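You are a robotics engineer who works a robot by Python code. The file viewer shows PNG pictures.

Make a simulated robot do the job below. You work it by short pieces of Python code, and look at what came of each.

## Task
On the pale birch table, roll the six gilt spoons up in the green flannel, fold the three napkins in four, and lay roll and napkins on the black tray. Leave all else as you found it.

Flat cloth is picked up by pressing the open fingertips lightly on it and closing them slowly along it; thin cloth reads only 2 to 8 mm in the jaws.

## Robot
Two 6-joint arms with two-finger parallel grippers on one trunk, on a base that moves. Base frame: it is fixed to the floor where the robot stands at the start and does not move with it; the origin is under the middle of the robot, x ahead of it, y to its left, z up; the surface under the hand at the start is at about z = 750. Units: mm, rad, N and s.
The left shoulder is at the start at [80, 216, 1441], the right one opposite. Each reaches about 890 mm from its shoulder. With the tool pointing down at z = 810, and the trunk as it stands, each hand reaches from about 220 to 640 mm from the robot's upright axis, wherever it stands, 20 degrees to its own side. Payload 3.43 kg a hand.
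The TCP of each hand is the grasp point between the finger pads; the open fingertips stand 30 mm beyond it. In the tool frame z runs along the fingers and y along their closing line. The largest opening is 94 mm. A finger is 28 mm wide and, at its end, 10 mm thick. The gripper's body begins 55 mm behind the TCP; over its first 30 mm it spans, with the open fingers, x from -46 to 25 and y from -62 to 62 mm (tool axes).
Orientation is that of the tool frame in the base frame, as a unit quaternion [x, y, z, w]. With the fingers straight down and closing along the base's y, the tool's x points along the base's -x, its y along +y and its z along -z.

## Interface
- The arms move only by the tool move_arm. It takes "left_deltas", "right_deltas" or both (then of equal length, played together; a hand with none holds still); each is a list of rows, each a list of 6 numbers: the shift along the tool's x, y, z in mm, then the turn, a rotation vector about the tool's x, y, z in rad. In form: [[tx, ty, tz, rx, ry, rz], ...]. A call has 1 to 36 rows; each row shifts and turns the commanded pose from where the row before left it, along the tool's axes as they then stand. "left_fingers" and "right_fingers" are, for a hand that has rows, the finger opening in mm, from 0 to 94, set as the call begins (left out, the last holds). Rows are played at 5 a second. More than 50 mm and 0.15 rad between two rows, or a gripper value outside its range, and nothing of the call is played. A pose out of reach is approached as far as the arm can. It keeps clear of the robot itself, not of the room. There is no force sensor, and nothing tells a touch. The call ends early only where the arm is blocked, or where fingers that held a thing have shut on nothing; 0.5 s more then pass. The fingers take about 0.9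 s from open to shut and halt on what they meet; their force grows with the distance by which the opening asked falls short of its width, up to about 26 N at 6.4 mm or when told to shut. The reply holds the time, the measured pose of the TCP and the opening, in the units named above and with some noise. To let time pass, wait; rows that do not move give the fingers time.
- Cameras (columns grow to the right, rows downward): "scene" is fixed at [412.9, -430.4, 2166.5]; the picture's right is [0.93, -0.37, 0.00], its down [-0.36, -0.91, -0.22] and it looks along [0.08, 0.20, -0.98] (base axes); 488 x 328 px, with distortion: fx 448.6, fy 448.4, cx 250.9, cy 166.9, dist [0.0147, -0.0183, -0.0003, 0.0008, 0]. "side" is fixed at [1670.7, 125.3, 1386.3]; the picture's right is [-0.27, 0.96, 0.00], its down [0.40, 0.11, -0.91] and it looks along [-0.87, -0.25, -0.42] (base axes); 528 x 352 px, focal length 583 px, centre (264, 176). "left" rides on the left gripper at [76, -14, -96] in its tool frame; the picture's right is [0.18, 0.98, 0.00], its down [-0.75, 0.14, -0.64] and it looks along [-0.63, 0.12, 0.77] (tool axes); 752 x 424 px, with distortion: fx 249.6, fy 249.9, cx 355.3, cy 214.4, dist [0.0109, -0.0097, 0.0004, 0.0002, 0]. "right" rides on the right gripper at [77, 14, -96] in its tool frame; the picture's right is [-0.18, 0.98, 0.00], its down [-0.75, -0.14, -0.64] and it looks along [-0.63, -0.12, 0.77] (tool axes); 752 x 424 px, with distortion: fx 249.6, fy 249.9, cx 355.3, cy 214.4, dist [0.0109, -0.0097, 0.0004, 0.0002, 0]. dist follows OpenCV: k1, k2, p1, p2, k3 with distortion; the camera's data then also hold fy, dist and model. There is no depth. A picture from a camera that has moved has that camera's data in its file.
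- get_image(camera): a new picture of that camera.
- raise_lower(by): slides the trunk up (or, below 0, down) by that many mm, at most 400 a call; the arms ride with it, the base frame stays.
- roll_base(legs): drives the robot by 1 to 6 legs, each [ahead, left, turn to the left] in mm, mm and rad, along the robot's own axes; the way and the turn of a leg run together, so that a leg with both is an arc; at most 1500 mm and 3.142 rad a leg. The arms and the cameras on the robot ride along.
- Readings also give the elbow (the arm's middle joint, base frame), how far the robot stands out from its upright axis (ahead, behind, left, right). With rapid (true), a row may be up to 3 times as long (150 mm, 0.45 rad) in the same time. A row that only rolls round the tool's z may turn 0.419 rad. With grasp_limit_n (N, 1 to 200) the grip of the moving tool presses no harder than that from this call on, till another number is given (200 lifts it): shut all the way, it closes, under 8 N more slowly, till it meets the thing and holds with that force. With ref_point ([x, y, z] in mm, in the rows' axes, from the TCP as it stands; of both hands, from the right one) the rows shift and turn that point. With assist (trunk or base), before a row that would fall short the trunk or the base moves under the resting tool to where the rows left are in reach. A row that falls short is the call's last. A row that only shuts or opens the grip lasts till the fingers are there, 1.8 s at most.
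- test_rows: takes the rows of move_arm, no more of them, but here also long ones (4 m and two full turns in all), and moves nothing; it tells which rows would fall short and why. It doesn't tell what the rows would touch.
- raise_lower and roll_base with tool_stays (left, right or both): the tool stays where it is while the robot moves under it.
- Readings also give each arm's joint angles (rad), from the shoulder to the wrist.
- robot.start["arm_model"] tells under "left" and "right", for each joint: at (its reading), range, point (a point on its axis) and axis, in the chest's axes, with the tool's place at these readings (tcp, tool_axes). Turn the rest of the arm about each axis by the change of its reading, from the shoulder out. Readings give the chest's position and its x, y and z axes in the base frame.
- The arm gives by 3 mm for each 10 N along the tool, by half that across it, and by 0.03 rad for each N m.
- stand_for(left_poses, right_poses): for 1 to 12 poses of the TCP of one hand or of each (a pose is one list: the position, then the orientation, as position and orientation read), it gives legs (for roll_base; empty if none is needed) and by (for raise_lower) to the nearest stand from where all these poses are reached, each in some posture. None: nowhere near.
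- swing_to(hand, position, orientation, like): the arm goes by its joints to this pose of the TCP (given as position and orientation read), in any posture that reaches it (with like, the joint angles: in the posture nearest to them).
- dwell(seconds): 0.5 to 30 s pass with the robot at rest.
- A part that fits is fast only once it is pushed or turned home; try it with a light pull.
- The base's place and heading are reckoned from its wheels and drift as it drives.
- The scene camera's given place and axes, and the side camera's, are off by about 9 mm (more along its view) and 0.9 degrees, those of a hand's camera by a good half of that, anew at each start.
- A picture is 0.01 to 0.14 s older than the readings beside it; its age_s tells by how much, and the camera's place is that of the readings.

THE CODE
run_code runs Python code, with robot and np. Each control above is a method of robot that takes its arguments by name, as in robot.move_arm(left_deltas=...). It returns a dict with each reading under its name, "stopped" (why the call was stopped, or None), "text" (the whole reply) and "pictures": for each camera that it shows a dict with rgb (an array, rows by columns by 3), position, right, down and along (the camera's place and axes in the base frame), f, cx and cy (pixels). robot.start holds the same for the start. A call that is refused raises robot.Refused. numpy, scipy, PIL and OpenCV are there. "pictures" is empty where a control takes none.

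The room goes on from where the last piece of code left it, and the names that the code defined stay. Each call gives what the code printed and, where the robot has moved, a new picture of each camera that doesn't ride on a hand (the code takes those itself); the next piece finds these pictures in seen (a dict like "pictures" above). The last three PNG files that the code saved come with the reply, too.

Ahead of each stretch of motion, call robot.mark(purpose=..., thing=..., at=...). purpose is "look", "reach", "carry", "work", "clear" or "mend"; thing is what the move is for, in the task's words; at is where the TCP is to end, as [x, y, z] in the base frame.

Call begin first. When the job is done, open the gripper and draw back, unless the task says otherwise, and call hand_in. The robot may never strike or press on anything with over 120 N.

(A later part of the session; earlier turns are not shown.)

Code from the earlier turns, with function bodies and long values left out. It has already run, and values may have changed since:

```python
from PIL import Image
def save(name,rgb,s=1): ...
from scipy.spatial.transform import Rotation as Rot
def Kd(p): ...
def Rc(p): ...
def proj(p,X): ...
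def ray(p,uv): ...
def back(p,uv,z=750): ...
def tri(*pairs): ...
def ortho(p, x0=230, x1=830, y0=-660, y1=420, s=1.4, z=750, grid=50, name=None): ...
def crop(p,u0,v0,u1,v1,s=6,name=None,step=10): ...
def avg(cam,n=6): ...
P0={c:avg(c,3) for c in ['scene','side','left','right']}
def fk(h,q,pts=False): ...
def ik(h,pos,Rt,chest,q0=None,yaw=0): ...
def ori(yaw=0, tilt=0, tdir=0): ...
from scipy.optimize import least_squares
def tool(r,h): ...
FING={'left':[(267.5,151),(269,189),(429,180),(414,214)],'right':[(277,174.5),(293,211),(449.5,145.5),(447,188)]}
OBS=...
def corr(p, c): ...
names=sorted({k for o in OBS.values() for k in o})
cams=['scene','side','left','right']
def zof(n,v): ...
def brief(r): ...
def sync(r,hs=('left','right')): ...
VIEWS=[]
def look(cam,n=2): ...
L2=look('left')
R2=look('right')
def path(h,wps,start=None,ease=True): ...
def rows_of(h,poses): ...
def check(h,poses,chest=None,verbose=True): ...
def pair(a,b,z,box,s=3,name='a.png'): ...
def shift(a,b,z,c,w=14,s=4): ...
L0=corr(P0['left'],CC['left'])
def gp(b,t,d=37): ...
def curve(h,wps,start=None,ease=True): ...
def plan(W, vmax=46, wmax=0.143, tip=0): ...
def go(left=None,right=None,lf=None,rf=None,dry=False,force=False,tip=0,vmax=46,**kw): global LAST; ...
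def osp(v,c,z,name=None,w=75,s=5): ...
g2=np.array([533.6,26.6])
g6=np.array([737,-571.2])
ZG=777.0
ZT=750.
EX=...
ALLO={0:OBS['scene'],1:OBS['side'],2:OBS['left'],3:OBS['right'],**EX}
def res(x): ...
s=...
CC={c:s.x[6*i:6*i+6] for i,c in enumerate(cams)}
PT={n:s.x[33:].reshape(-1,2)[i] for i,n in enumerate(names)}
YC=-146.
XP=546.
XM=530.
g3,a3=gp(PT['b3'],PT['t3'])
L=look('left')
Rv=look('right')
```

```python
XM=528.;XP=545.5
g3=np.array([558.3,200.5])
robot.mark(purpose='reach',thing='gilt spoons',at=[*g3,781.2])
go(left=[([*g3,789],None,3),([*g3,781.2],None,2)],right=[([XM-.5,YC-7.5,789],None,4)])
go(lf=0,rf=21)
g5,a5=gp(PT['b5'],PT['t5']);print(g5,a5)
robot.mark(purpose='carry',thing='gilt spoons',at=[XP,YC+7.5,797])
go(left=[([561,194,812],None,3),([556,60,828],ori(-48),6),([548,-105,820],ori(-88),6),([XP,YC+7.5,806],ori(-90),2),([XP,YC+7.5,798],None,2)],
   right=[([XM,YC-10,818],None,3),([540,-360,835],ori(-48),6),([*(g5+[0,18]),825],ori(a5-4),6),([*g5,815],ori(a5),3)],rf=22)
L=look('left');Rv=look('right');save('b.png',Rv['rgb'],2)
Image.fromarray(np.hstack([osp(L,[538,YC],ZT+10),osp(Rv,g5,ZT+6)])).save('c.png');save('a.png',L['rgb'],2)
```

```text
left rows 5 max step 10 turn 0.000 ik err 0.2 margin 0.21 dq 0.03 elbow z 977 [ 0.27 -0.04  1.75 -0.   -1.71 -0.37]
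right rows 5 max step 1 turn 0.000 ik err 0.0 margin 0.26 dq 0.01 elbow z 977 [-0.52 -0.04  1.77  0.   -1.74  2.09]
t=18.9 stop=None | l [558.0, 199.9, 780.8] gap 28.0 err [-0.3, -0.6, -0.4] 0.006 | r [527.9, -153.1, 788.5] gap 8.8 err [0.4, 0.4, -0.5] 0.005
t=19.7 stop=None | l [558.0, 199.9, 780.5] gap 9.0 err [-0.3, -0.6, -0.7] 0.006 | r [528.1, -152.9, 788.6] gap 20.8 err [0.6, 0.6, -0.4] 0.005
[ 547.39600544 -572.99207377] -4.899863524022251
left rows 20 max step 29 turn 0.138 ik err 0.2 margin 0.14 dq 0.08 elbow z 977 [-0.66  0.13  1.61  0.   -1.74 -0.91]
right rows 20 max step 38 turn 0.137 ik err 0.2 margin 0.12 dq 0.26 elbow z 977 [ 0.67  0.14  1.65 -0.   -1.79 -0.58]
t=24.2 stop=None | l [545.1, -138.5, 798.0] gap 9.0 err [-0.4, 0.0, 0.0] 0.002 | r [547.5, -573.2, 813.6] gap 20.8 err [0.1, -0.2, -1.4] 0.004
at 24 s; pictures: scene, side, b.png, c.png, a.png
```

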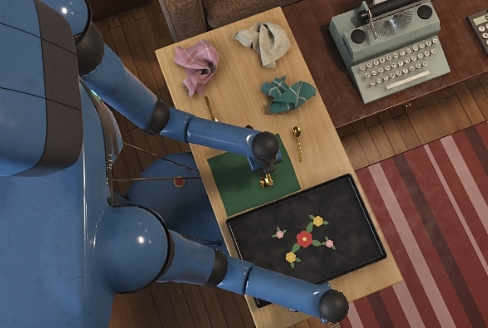

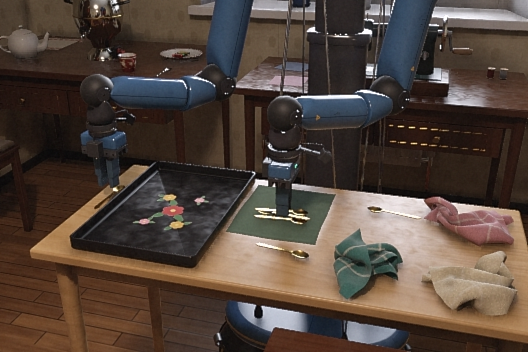

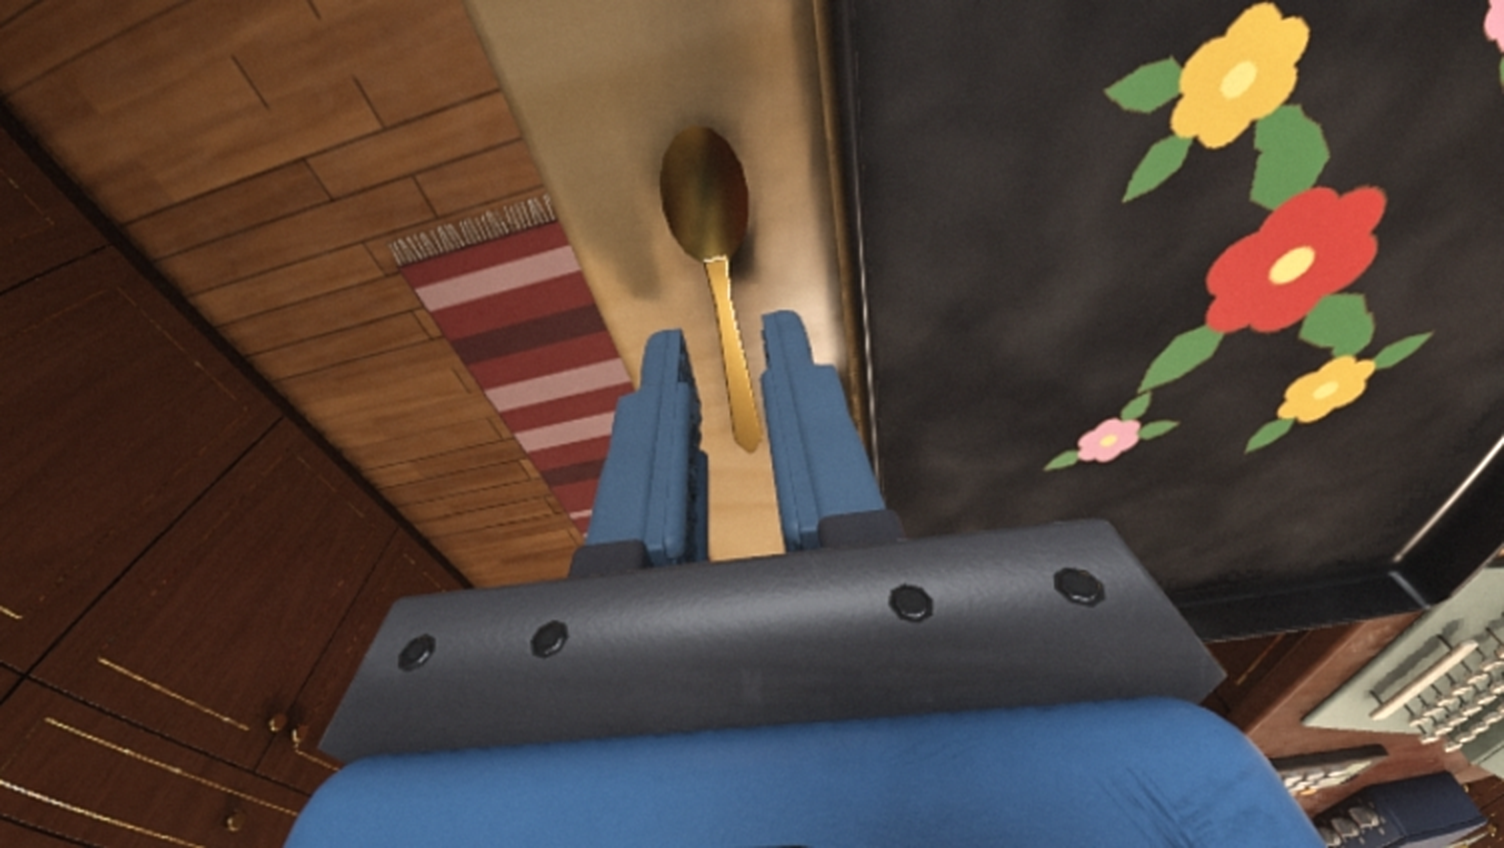

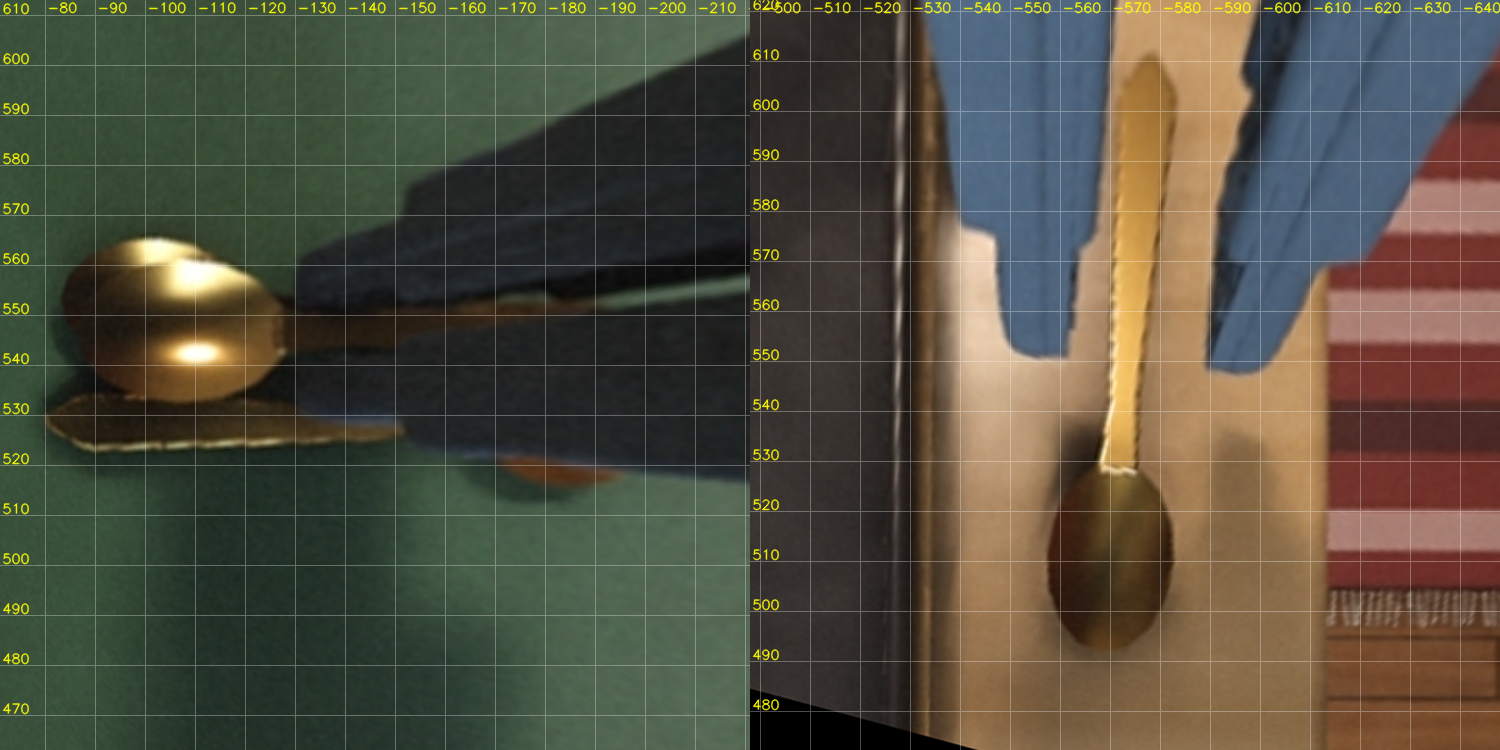

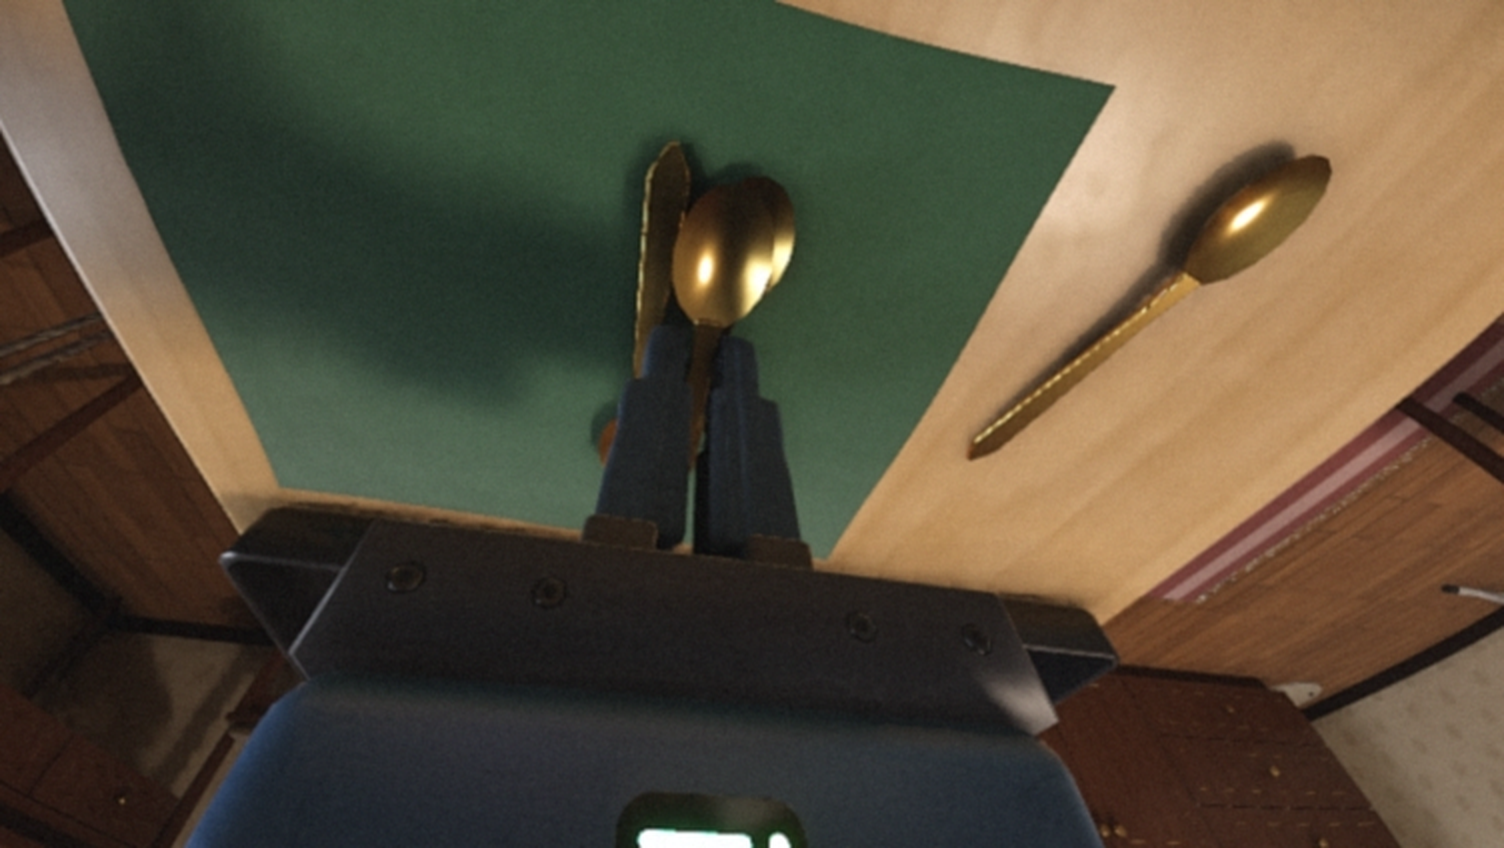

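```python
g5=np.array([547.5,-573.3])
robot.mark(purpose='carry',thing='gilt spoons',at=[550.5,YC+7.5,790.5])
go(left=[([550.3,YC+7.5,794],ori(-92),3),([550.5,YC+7.5,790.5],None,2)],right=[([*g5,789],None,3),([*g5,781.8],None,2)])
go(lf=20,rf=0)
g1,a1=gp(PT['b1'],PT['t1']);print(g1,a1)
robot.mark(purpose='carry',thing='gilt spoons',at=[XM,YC-7.5,800])
go(left=[([550,YC+10,818],None,3),([495,0,822],None,5),([*g1,812],ori(a1-180),5)],
   right=[([547,-573,822],None,3),([538,-380,836],ori(40),6),([530,-190,822],ori(88),7),([XM,YC-7.5,808],ori(90),2),([XM,YC-7.5,800],None,2)],lf=26)
L=look('left');Rv=look('right');save('b.png',Rv['rgb'],2)
Image.fromarray(np.hstack([osp(L,g1,ZT+6),osp(Rv,[538,YC],ZT+10)])).save('c.png')
S=look('side',3);crop(S,220,180,340,260,10,'a.png')
```

```text
left rows 5 max step 3 turn 0.017 ik err 0.0 margin 0.27 dq 0.02 elbow z 986 [-0.65  0.13  1.58  0.   -1.71 -0.95]
right rows 5 max step 11 turn 0.000 ik err 0.1 margin 0.23 dq 0.04 elbow z 987 [ 0.67  0.13  1.56 -0.   -1.69 -0.58]
t=25.6 stop=None | l [550.5, -139.0, 790.3] gap 9.0 err [0.0, -0.5, -0.2] 0.002 | r [547.5, -573.3, 780.5] gap 20.8 err [0.0, 0.0, -1.3] 0.004
t=26.4 stop=None | l [550.7, -139.1, 790.0] gap 20.0 err [0.2, -0.6, -0.5] 0.002 | r [547.6, -573.4, 780.2] gap 9.0 err [0.1, -0.1, -1.6] 0.004
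[452.0607348   95.27616494] 86.93570196636135
left rows 21 max step 34 turn 0.005 ik err 0.2 margin 0.16 dq 0.09 elbow z 977 [-0.05 -0.36  2.14 -0.   -1.77 -1.57]
right rows 21 max step 35 turn 0.140 ik err 0.1 margin 0.12 dq 0.10 elbow z 977 [-0.52 -0.03  1.8   0.   -1.77 -1.05]
t=31.0 stop=None | l [451.8, 95.5, 811.8] gap 26.0 err [-0.3, 0.2, -0.2] 0.002 | r [528.5, -153.6, 798.8] gap 9.0 err [0.5, -0.1, -1.2] 0.003
at 31 s; pictures: scene, side, b.png, c.png, a.png
```

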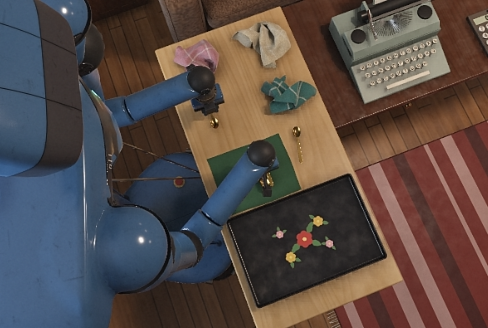

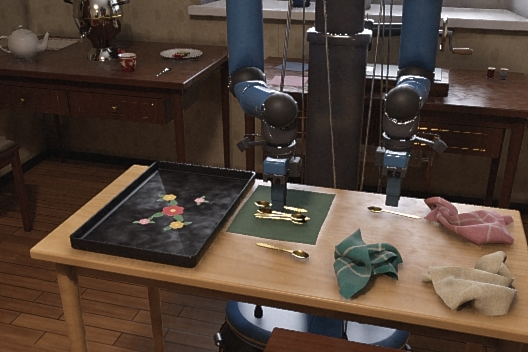

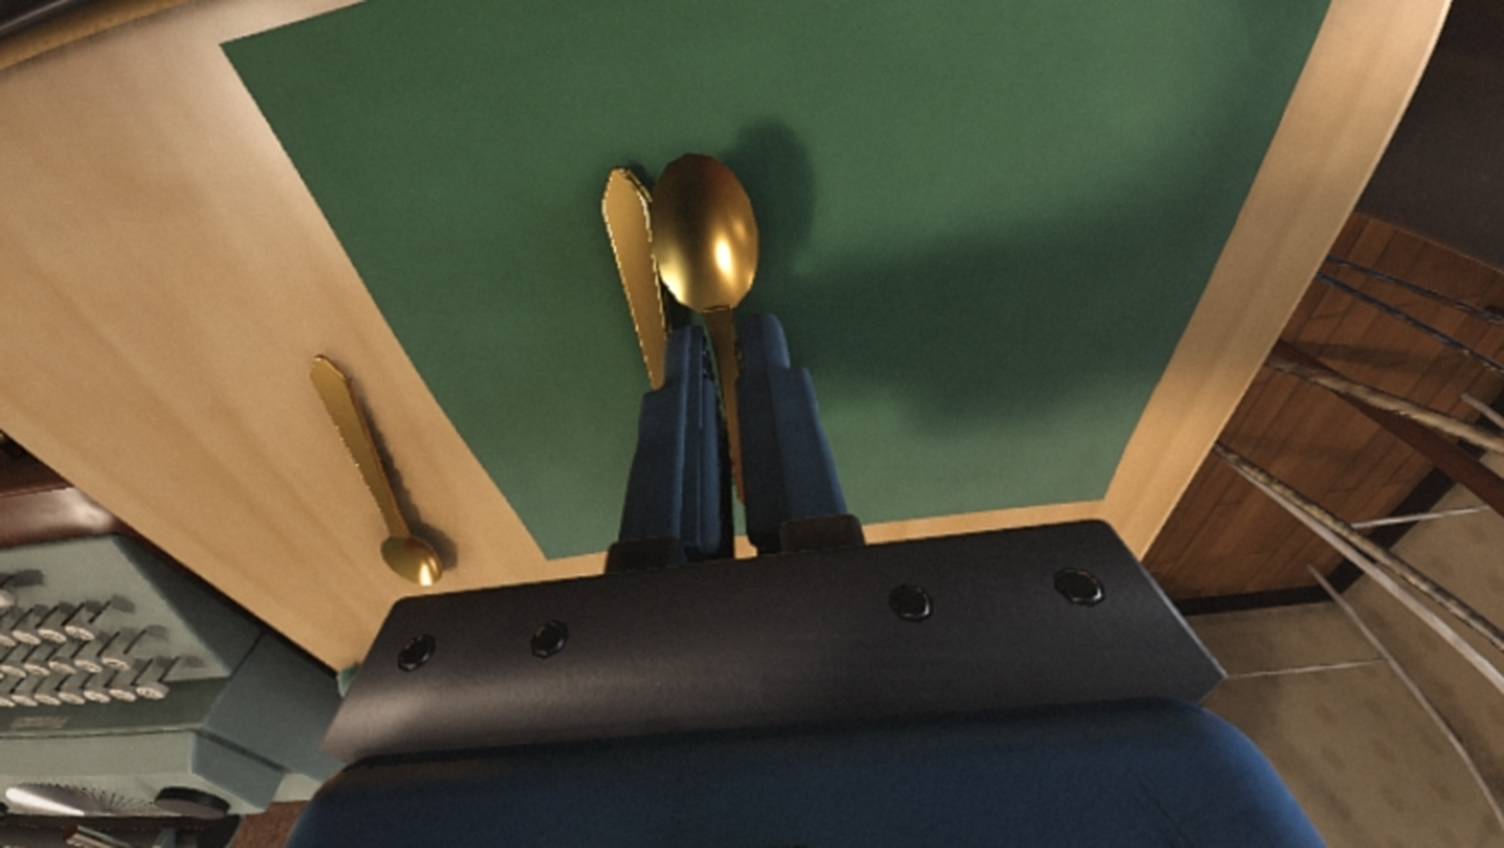

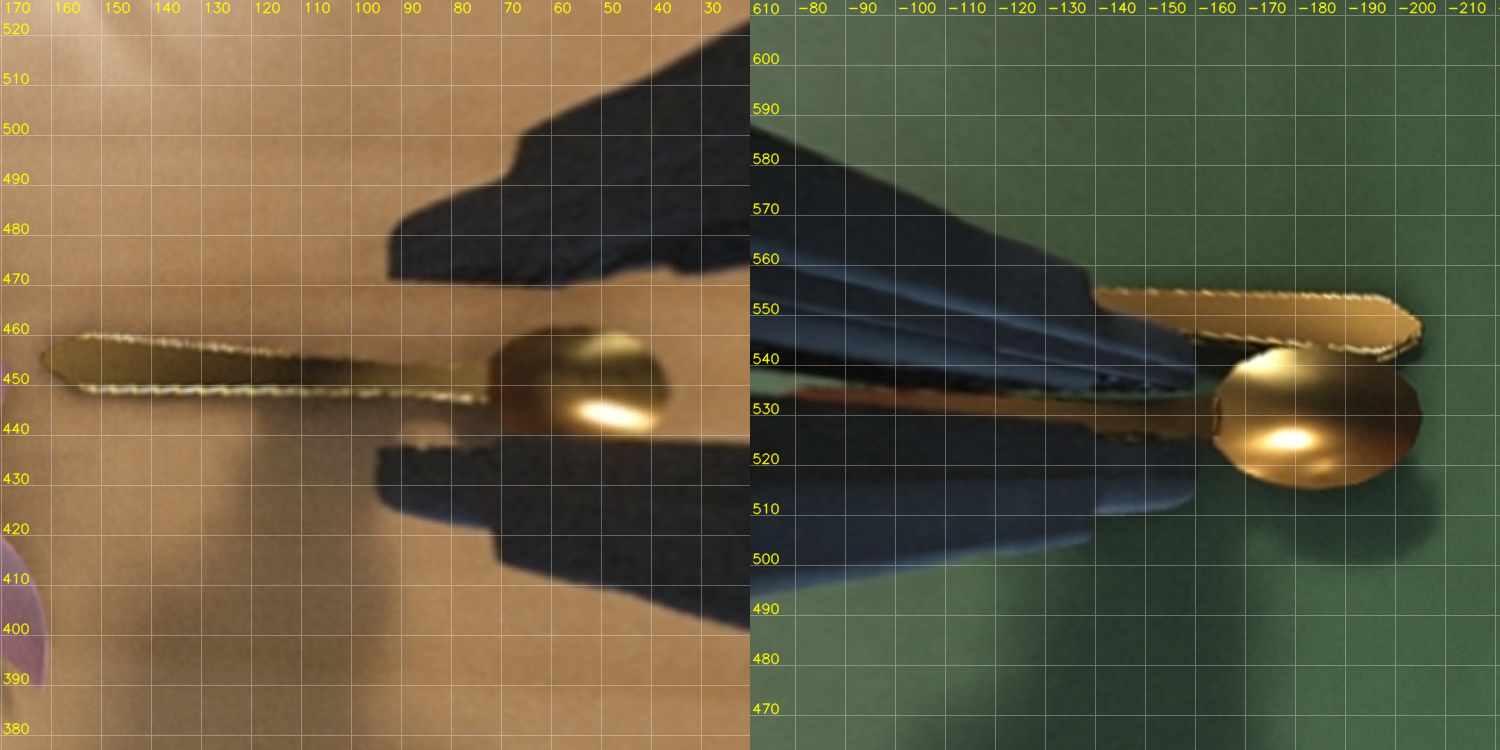

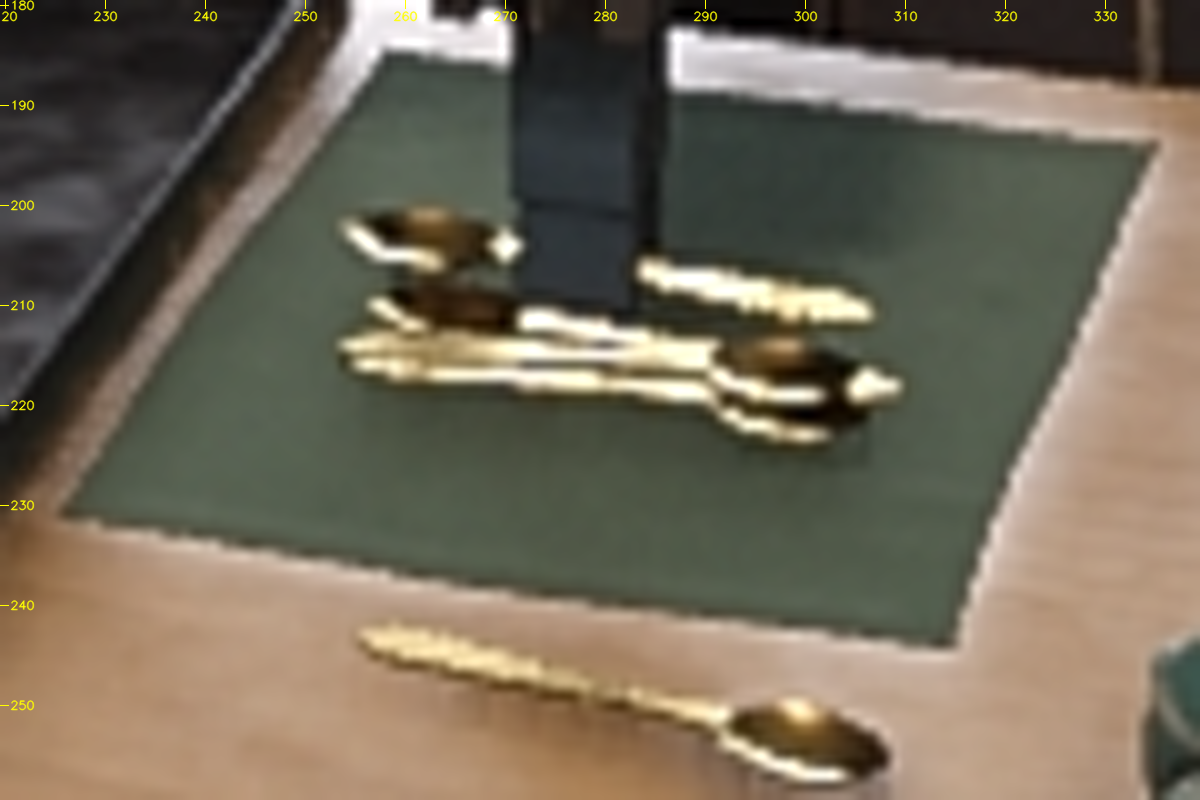

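```python
g1=np.array([451.6,93.8])
robot.mark(purpose='carry',thing='gilt spoons',at=[528,YC-8.5,792])
go(left=[([*g1,789],None,3),([*g1,781.2],None,2)],right=[([528,YC-9,792],None,4)])
go(lf=0,rf=20)
g4,a4=gp(PT['b4'],PT['t4']);print(g4,a4)
robot.mark(purpose='reach',thing='gilt spoons',at=[*g4,812])
go(left=[([454,90,812],None,4),([480,35,826],ori(-91),6)],
   right=[([529,YC-9,820],None,3),([620,-125,824],ori(81),4),([*g4,812],ori(a4+180),4)],rf=26)
L=look('left');Rv=look('right');save('b.png',Rv['rgb'],2)
Image.fromarray(np.hstack([osp(Rv,g4,ZT+6),osp(Rv,[538,YC],ZT+14)])).save('c.png')
S=look('side',3);Sc=look('scene',3)
Image.fromarray(np.hstack([crop(S,230,180,330,260,8),crop(Sc,210,130,310,210,8)])).save('a.png')
```

```text
left rows 5 max step 10 turn 0.000 ik err 0.2 margin 0.25 dq 0.03 elbow z 989 [-0.06 -0.37  2.04 -0.   -1.68 -1.57]
right rows 5 max step 3 turn 0.000 ik err 0.0 margin 0.24 dq 0.01 elbow z 977 [-0.51 -0.04  1.78  0.   -1.75 -1.05]
t=32.3 stop=None | l [451.5, 93.4, 781.0] gap 26.0 err [-0.1, -0.4, -0.2] 0.002 | r [528.4, -154.9, 791.0] gap 9.0 err [0.4, 0.1, -1.0] 0.004
t=33.0 stop=None | l [451.6, 93.4, 780.7] gap 9.0 err [0.0, -0.4, -0.5] 0.002 | r [528.5, -155.0, 790.7] gap 20.0 err [0.5, 0.0, -1.3] 0.004
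[ 678.70487007 -104.08632922] -103.08406632980271
left rows 11 max step 15 turn 0.009 ik err 0.2 margin 0.16 dq 0.06 elbow z 981 [-0.28 -0.25  2.09 -0.   -1.85 -1.31]
right rows 11 max step 32 turn 0.052 ik err 0.1 margin 0.17 dq 0.10 elbow z 978 [-0.45  0.42  1.25  0.   -1.66 -0.89]
t=35.7 stop=None | l [479.6, 34.8, 826.2] gap 9.0 err [-0.4, -0.2, 0.2] 0.004 | r [678.9, -104.4, 810.8] gap 26.0 err [0.2, -0.3, -1.2] 0.004
at 36 s; pictures: scene, side, b.png, c.png, a.png
```

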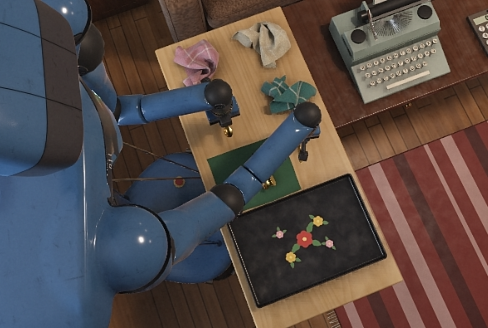

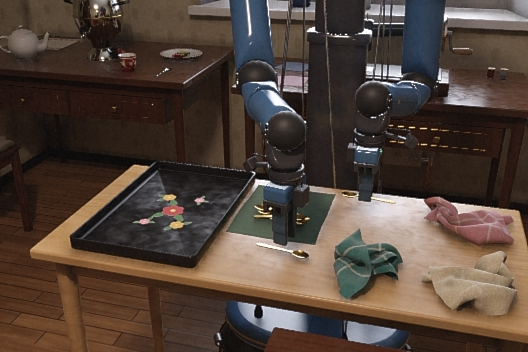

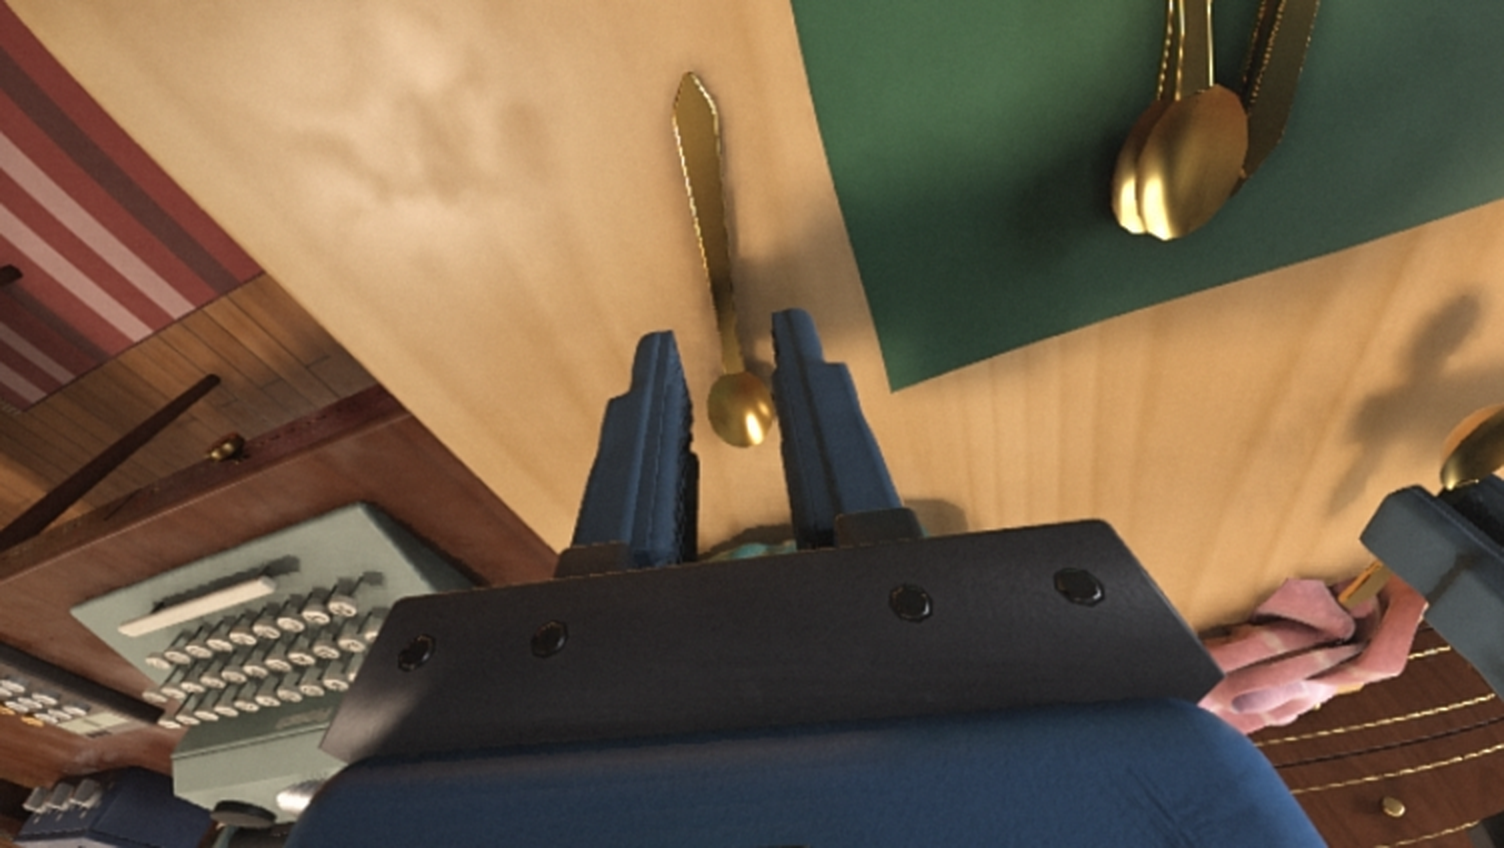

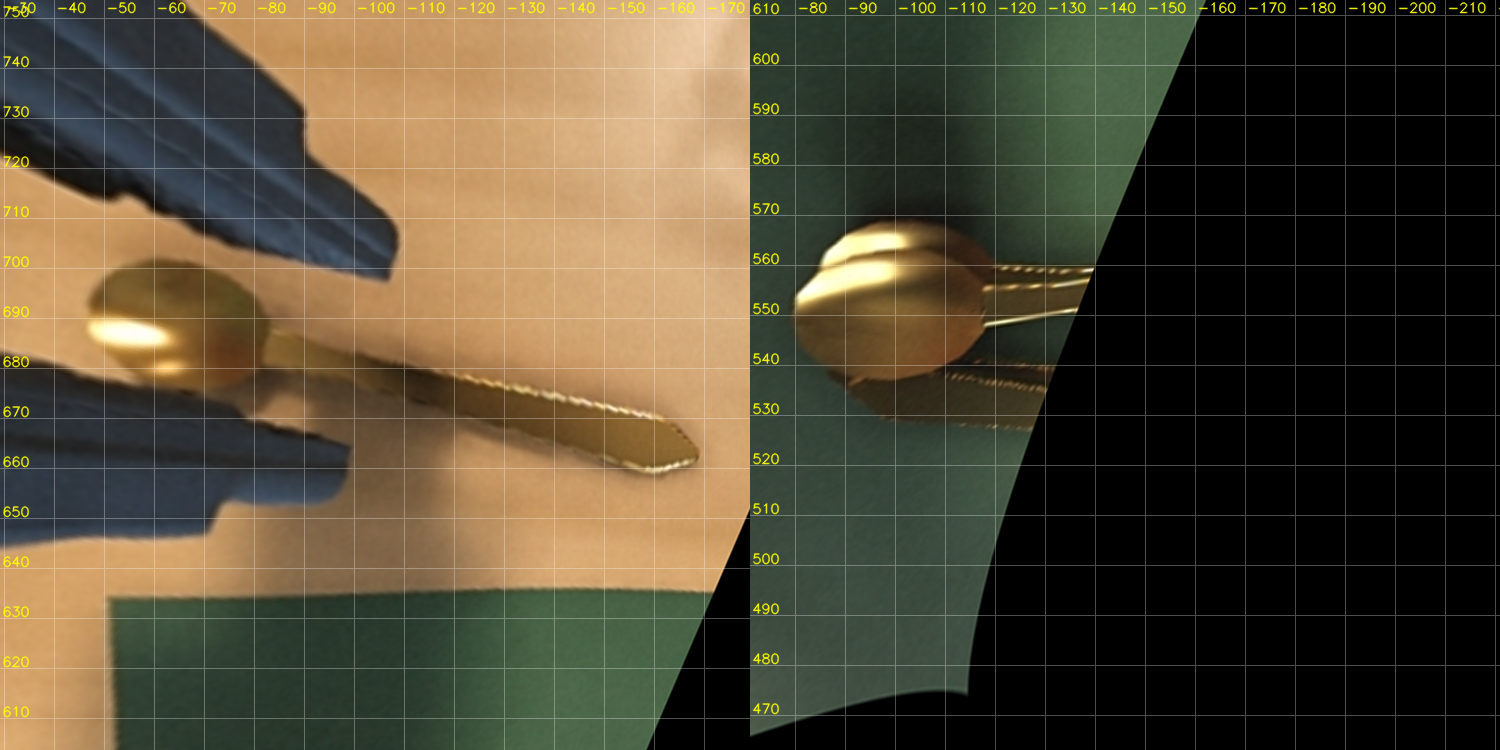

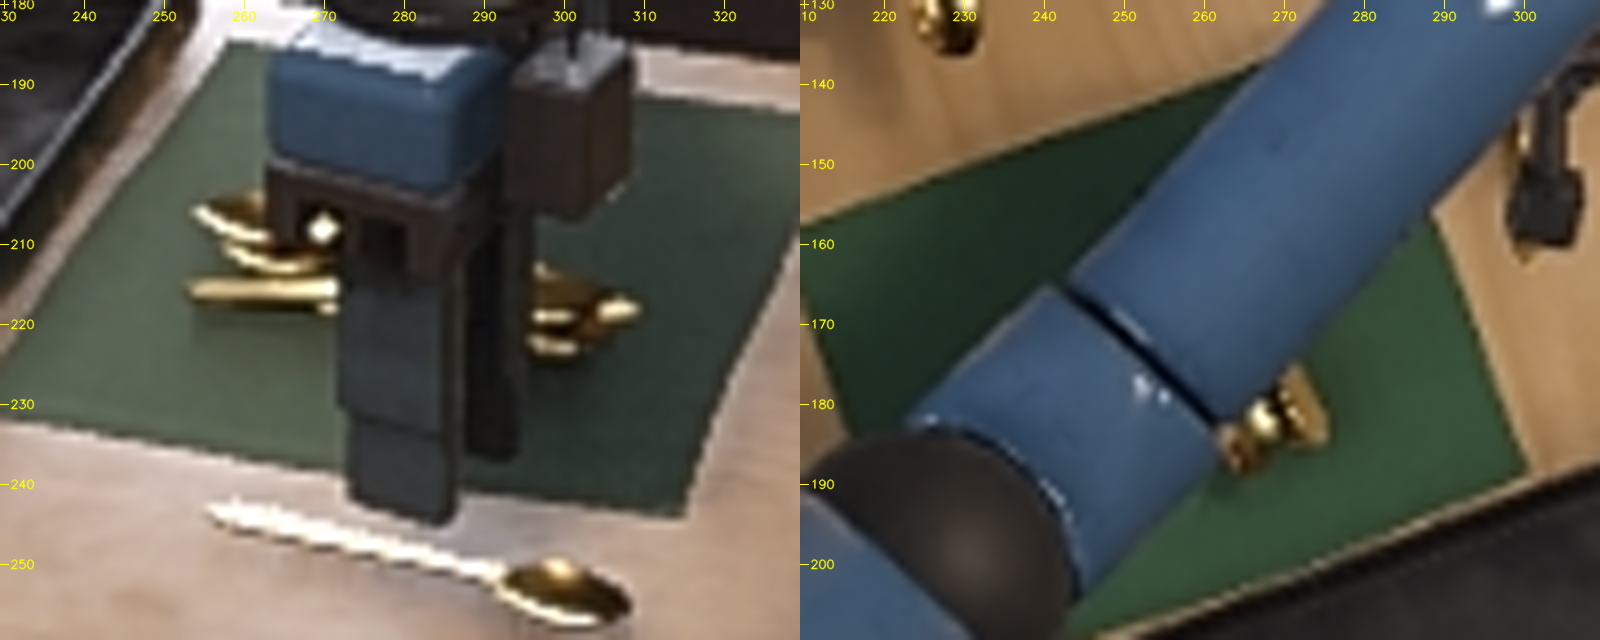

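```python
g4=np.array([678.8,-102])
robot.mark(purpose='reach',thing='gilt spoons',at=[*g4,782])
go(right=[([*g4,790],None,3),([*g4,782],None,2)])
go(rf=0)
robot.mark(purpose='carry',thing='gilt spoons',at=[546,YC+7.5,806])
go(right=[([674,-104,812],None,3),([590,-130,826],ori(86),4),([547,YC+8.5,808],ori(90),4)])
Rv=look('right');save('b.png',Rv['rgb'],2);L=look('left')
Image.fromarray(np.hstack([osp(L,[538,YC],ZT+14),osp(Rv,[538,YC],ZT+14)])).save('c.png')
S=look('side',3);Sc=look('scene',3)
Image.fromarray(np.hstack([crop(S,230,180,330,260,8),crop(Sc,210,130,310,210,8)])).save('a.png')
```

```text
right rows 5 max step 10 turn 0.000 ik err 0.2 margin 0.36 dq 0.03 elbow z 1025 [-0.46  0.43  1.13  0.   -1.56 -0.88]
t=37.0 stop=None | l [479.8, 34.8, 825.9] gap 9.0 err [-0.2, -0.2, -0.1] 0.004 | r [679.0, -101.9, 780.9] gap 26.0 err [0.2, 0.1, -1.1] 0.004
t=38.0 stop=None | l [479.8, 34.8, 825.9] gap 9.0 err [-0.2, -0.2, -0.1] 0.004 | r [679.1, -101.9, 780.5] gap 9.0 err [0.3, 0.1, -1.5] 0.004
right rows 11 max step 29 turn 0.053 ik err 0.2 margin 0.19 dq 0.12 elbow z 980 [-0.53  0.04  1.75  0.   -1.79 -1.04]
t=40.6 stop=None | l [479.8, 34.8, 825.9] gap 9.0 err [-0.2, -0.2, -0.1] 0.004 | r [547.5, -137.3, 807.2] gap 9.0 err [0.5, 0.2, -0.8] 0.004
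at 41 s; pictures: scene, side, b.png, c.png, a.png
```

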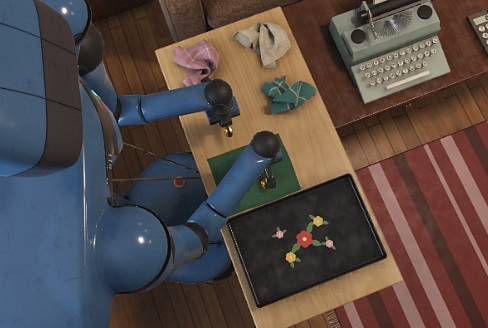

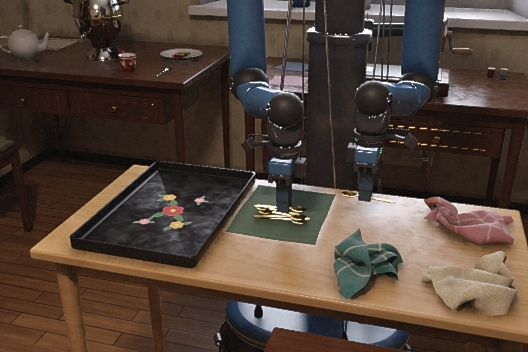

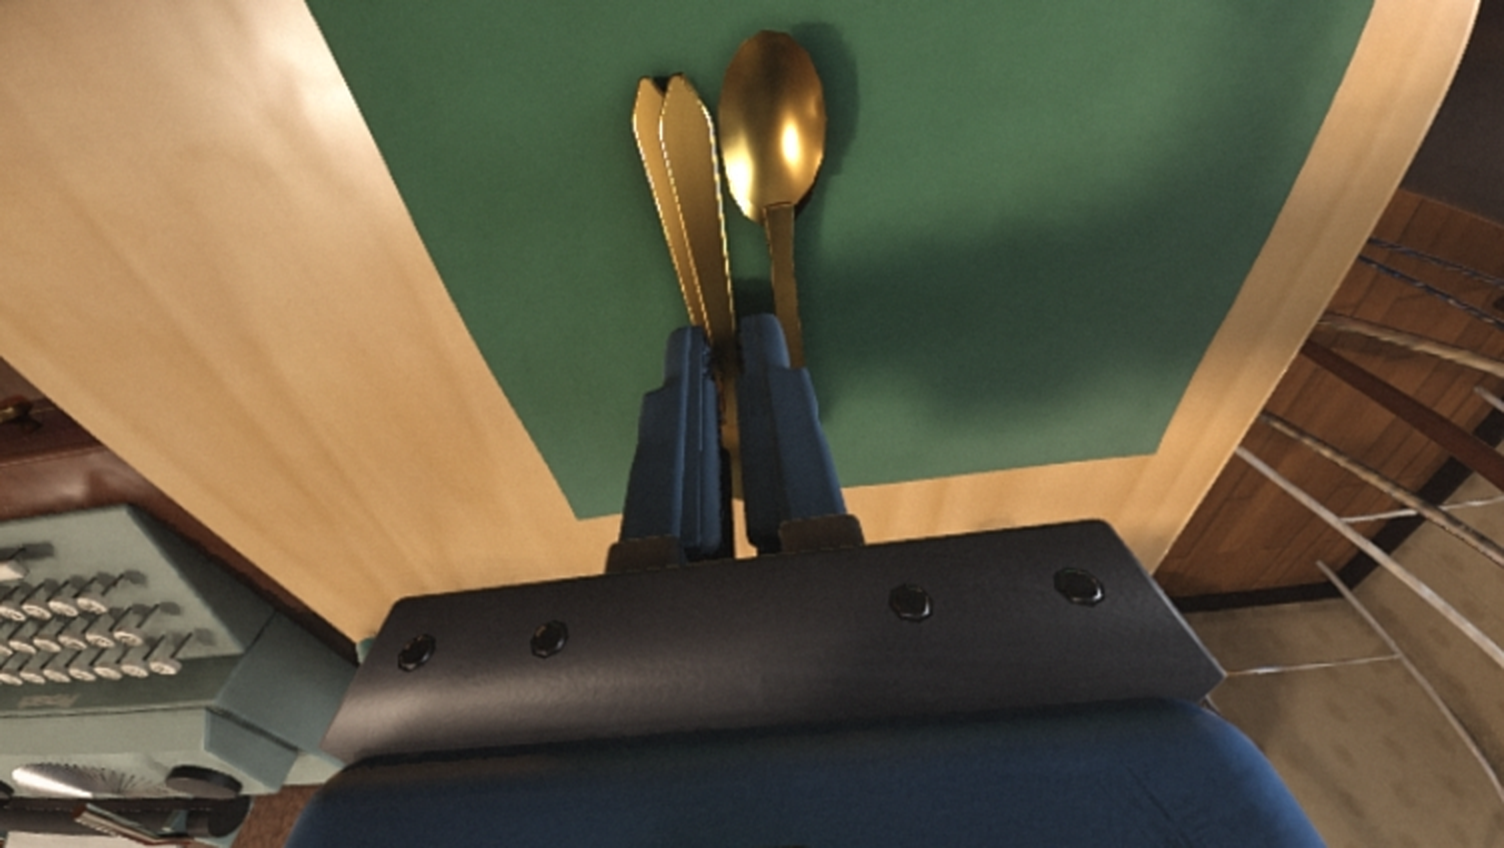

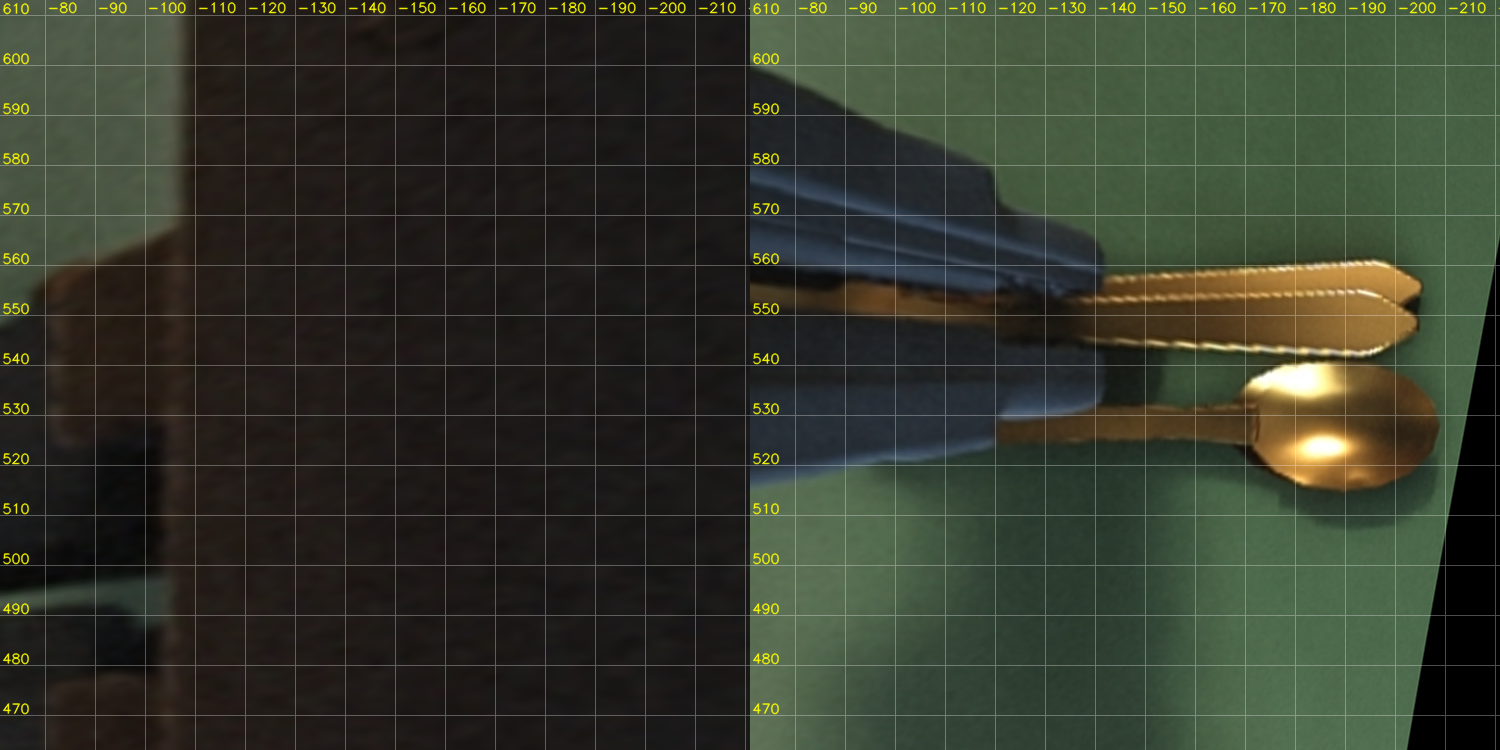

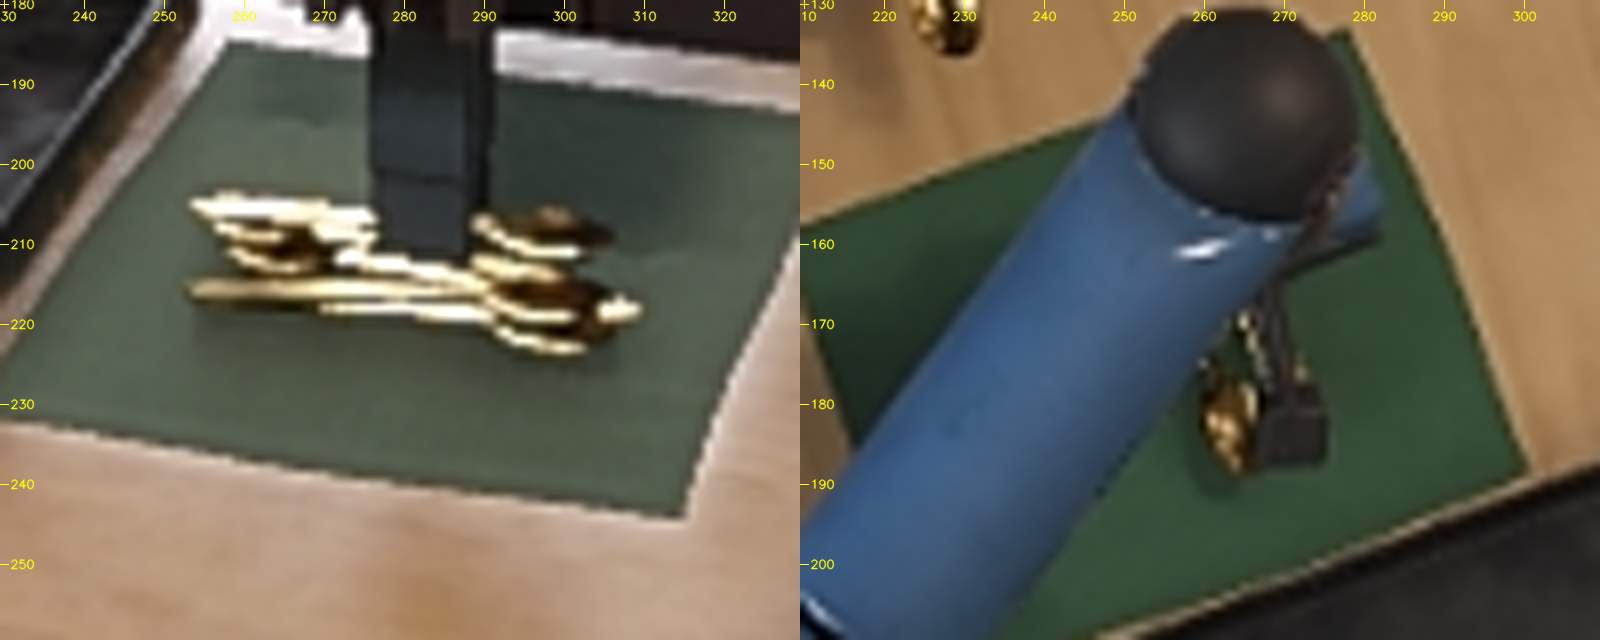

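```python
robot.mark(purpose='carry',thing='gilt spoons',at=[548,YC+8.5,799])
go(right=[([548.5,YC+8.5,799],ori(91),3)])
go(rf=20)
robot.mark(purpose='carry',thing='gilt spoons',at=[529,YC-8,807])
go(right=[([549,YC+6,824],None,3),([600,-285,832],ori(90),6)],
   left=[([484,28,826],None,3),([522,-115,822],ori(-90),6),([529,YC-8,809],ori(-90),4)])
L=look('left');save('b.png',L['rgb'],2);Rv=look('right')
Image.fromarray(np.hstack([osp(L,[538,YC],ZT+16),osp(Rv,[538,YC],ZT+16)])).save('c.png')
S=look('side',3);Sc=look('scene',3)
Image.fromarray(np.hstack([crop(S,230,180,330,260,8),crop(Sc,210,130,310,210,8)])).save('a.png')
```

```text
t=41.6 stop=None | l [479.8, 34.8, 825.9] gap 9.0 err [-0.2, -0.2, -0.1] 0.004 | r [548.4, -137.6, 798.2] gap 9.0 err [-0.1, -0.1, -0.8] 0.004
t=42.1 stop=None | l [479.8, 34.8, 825.9] gap 9.0 err [-0.2, -0.2, -0.1] 0.004 | r [548.5, -137.6, 797.9] gap 20.0 err [0.0, -0.1, -1.1] 0.004
left rows 13 max step 32 turn 0.004 ik err 0.2 margin 0.15 dq 0.08 elbow z 977 [-0.72  0.12  1.66  0.   -1.78 -0.86]
right rows 13 max step 37 turn 0.004 ik err 0.2 margin 0.15 dq 0.10 elbow z 980 [-0.1   0.06  1.8   0.   -1.86 -1.47]
t=45.2 stop=None | l [528.9, -154.7, 808.8] gap 9.0 err [-0.1, -0.7, -0.2] 0.005 | r [599.7, -284.9, 830.7] gap 20.0 err [-0.3, 0.1, -1.3] 0.005
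at 45 s; pictures: scene, side, b.png, c.png, a.png
```

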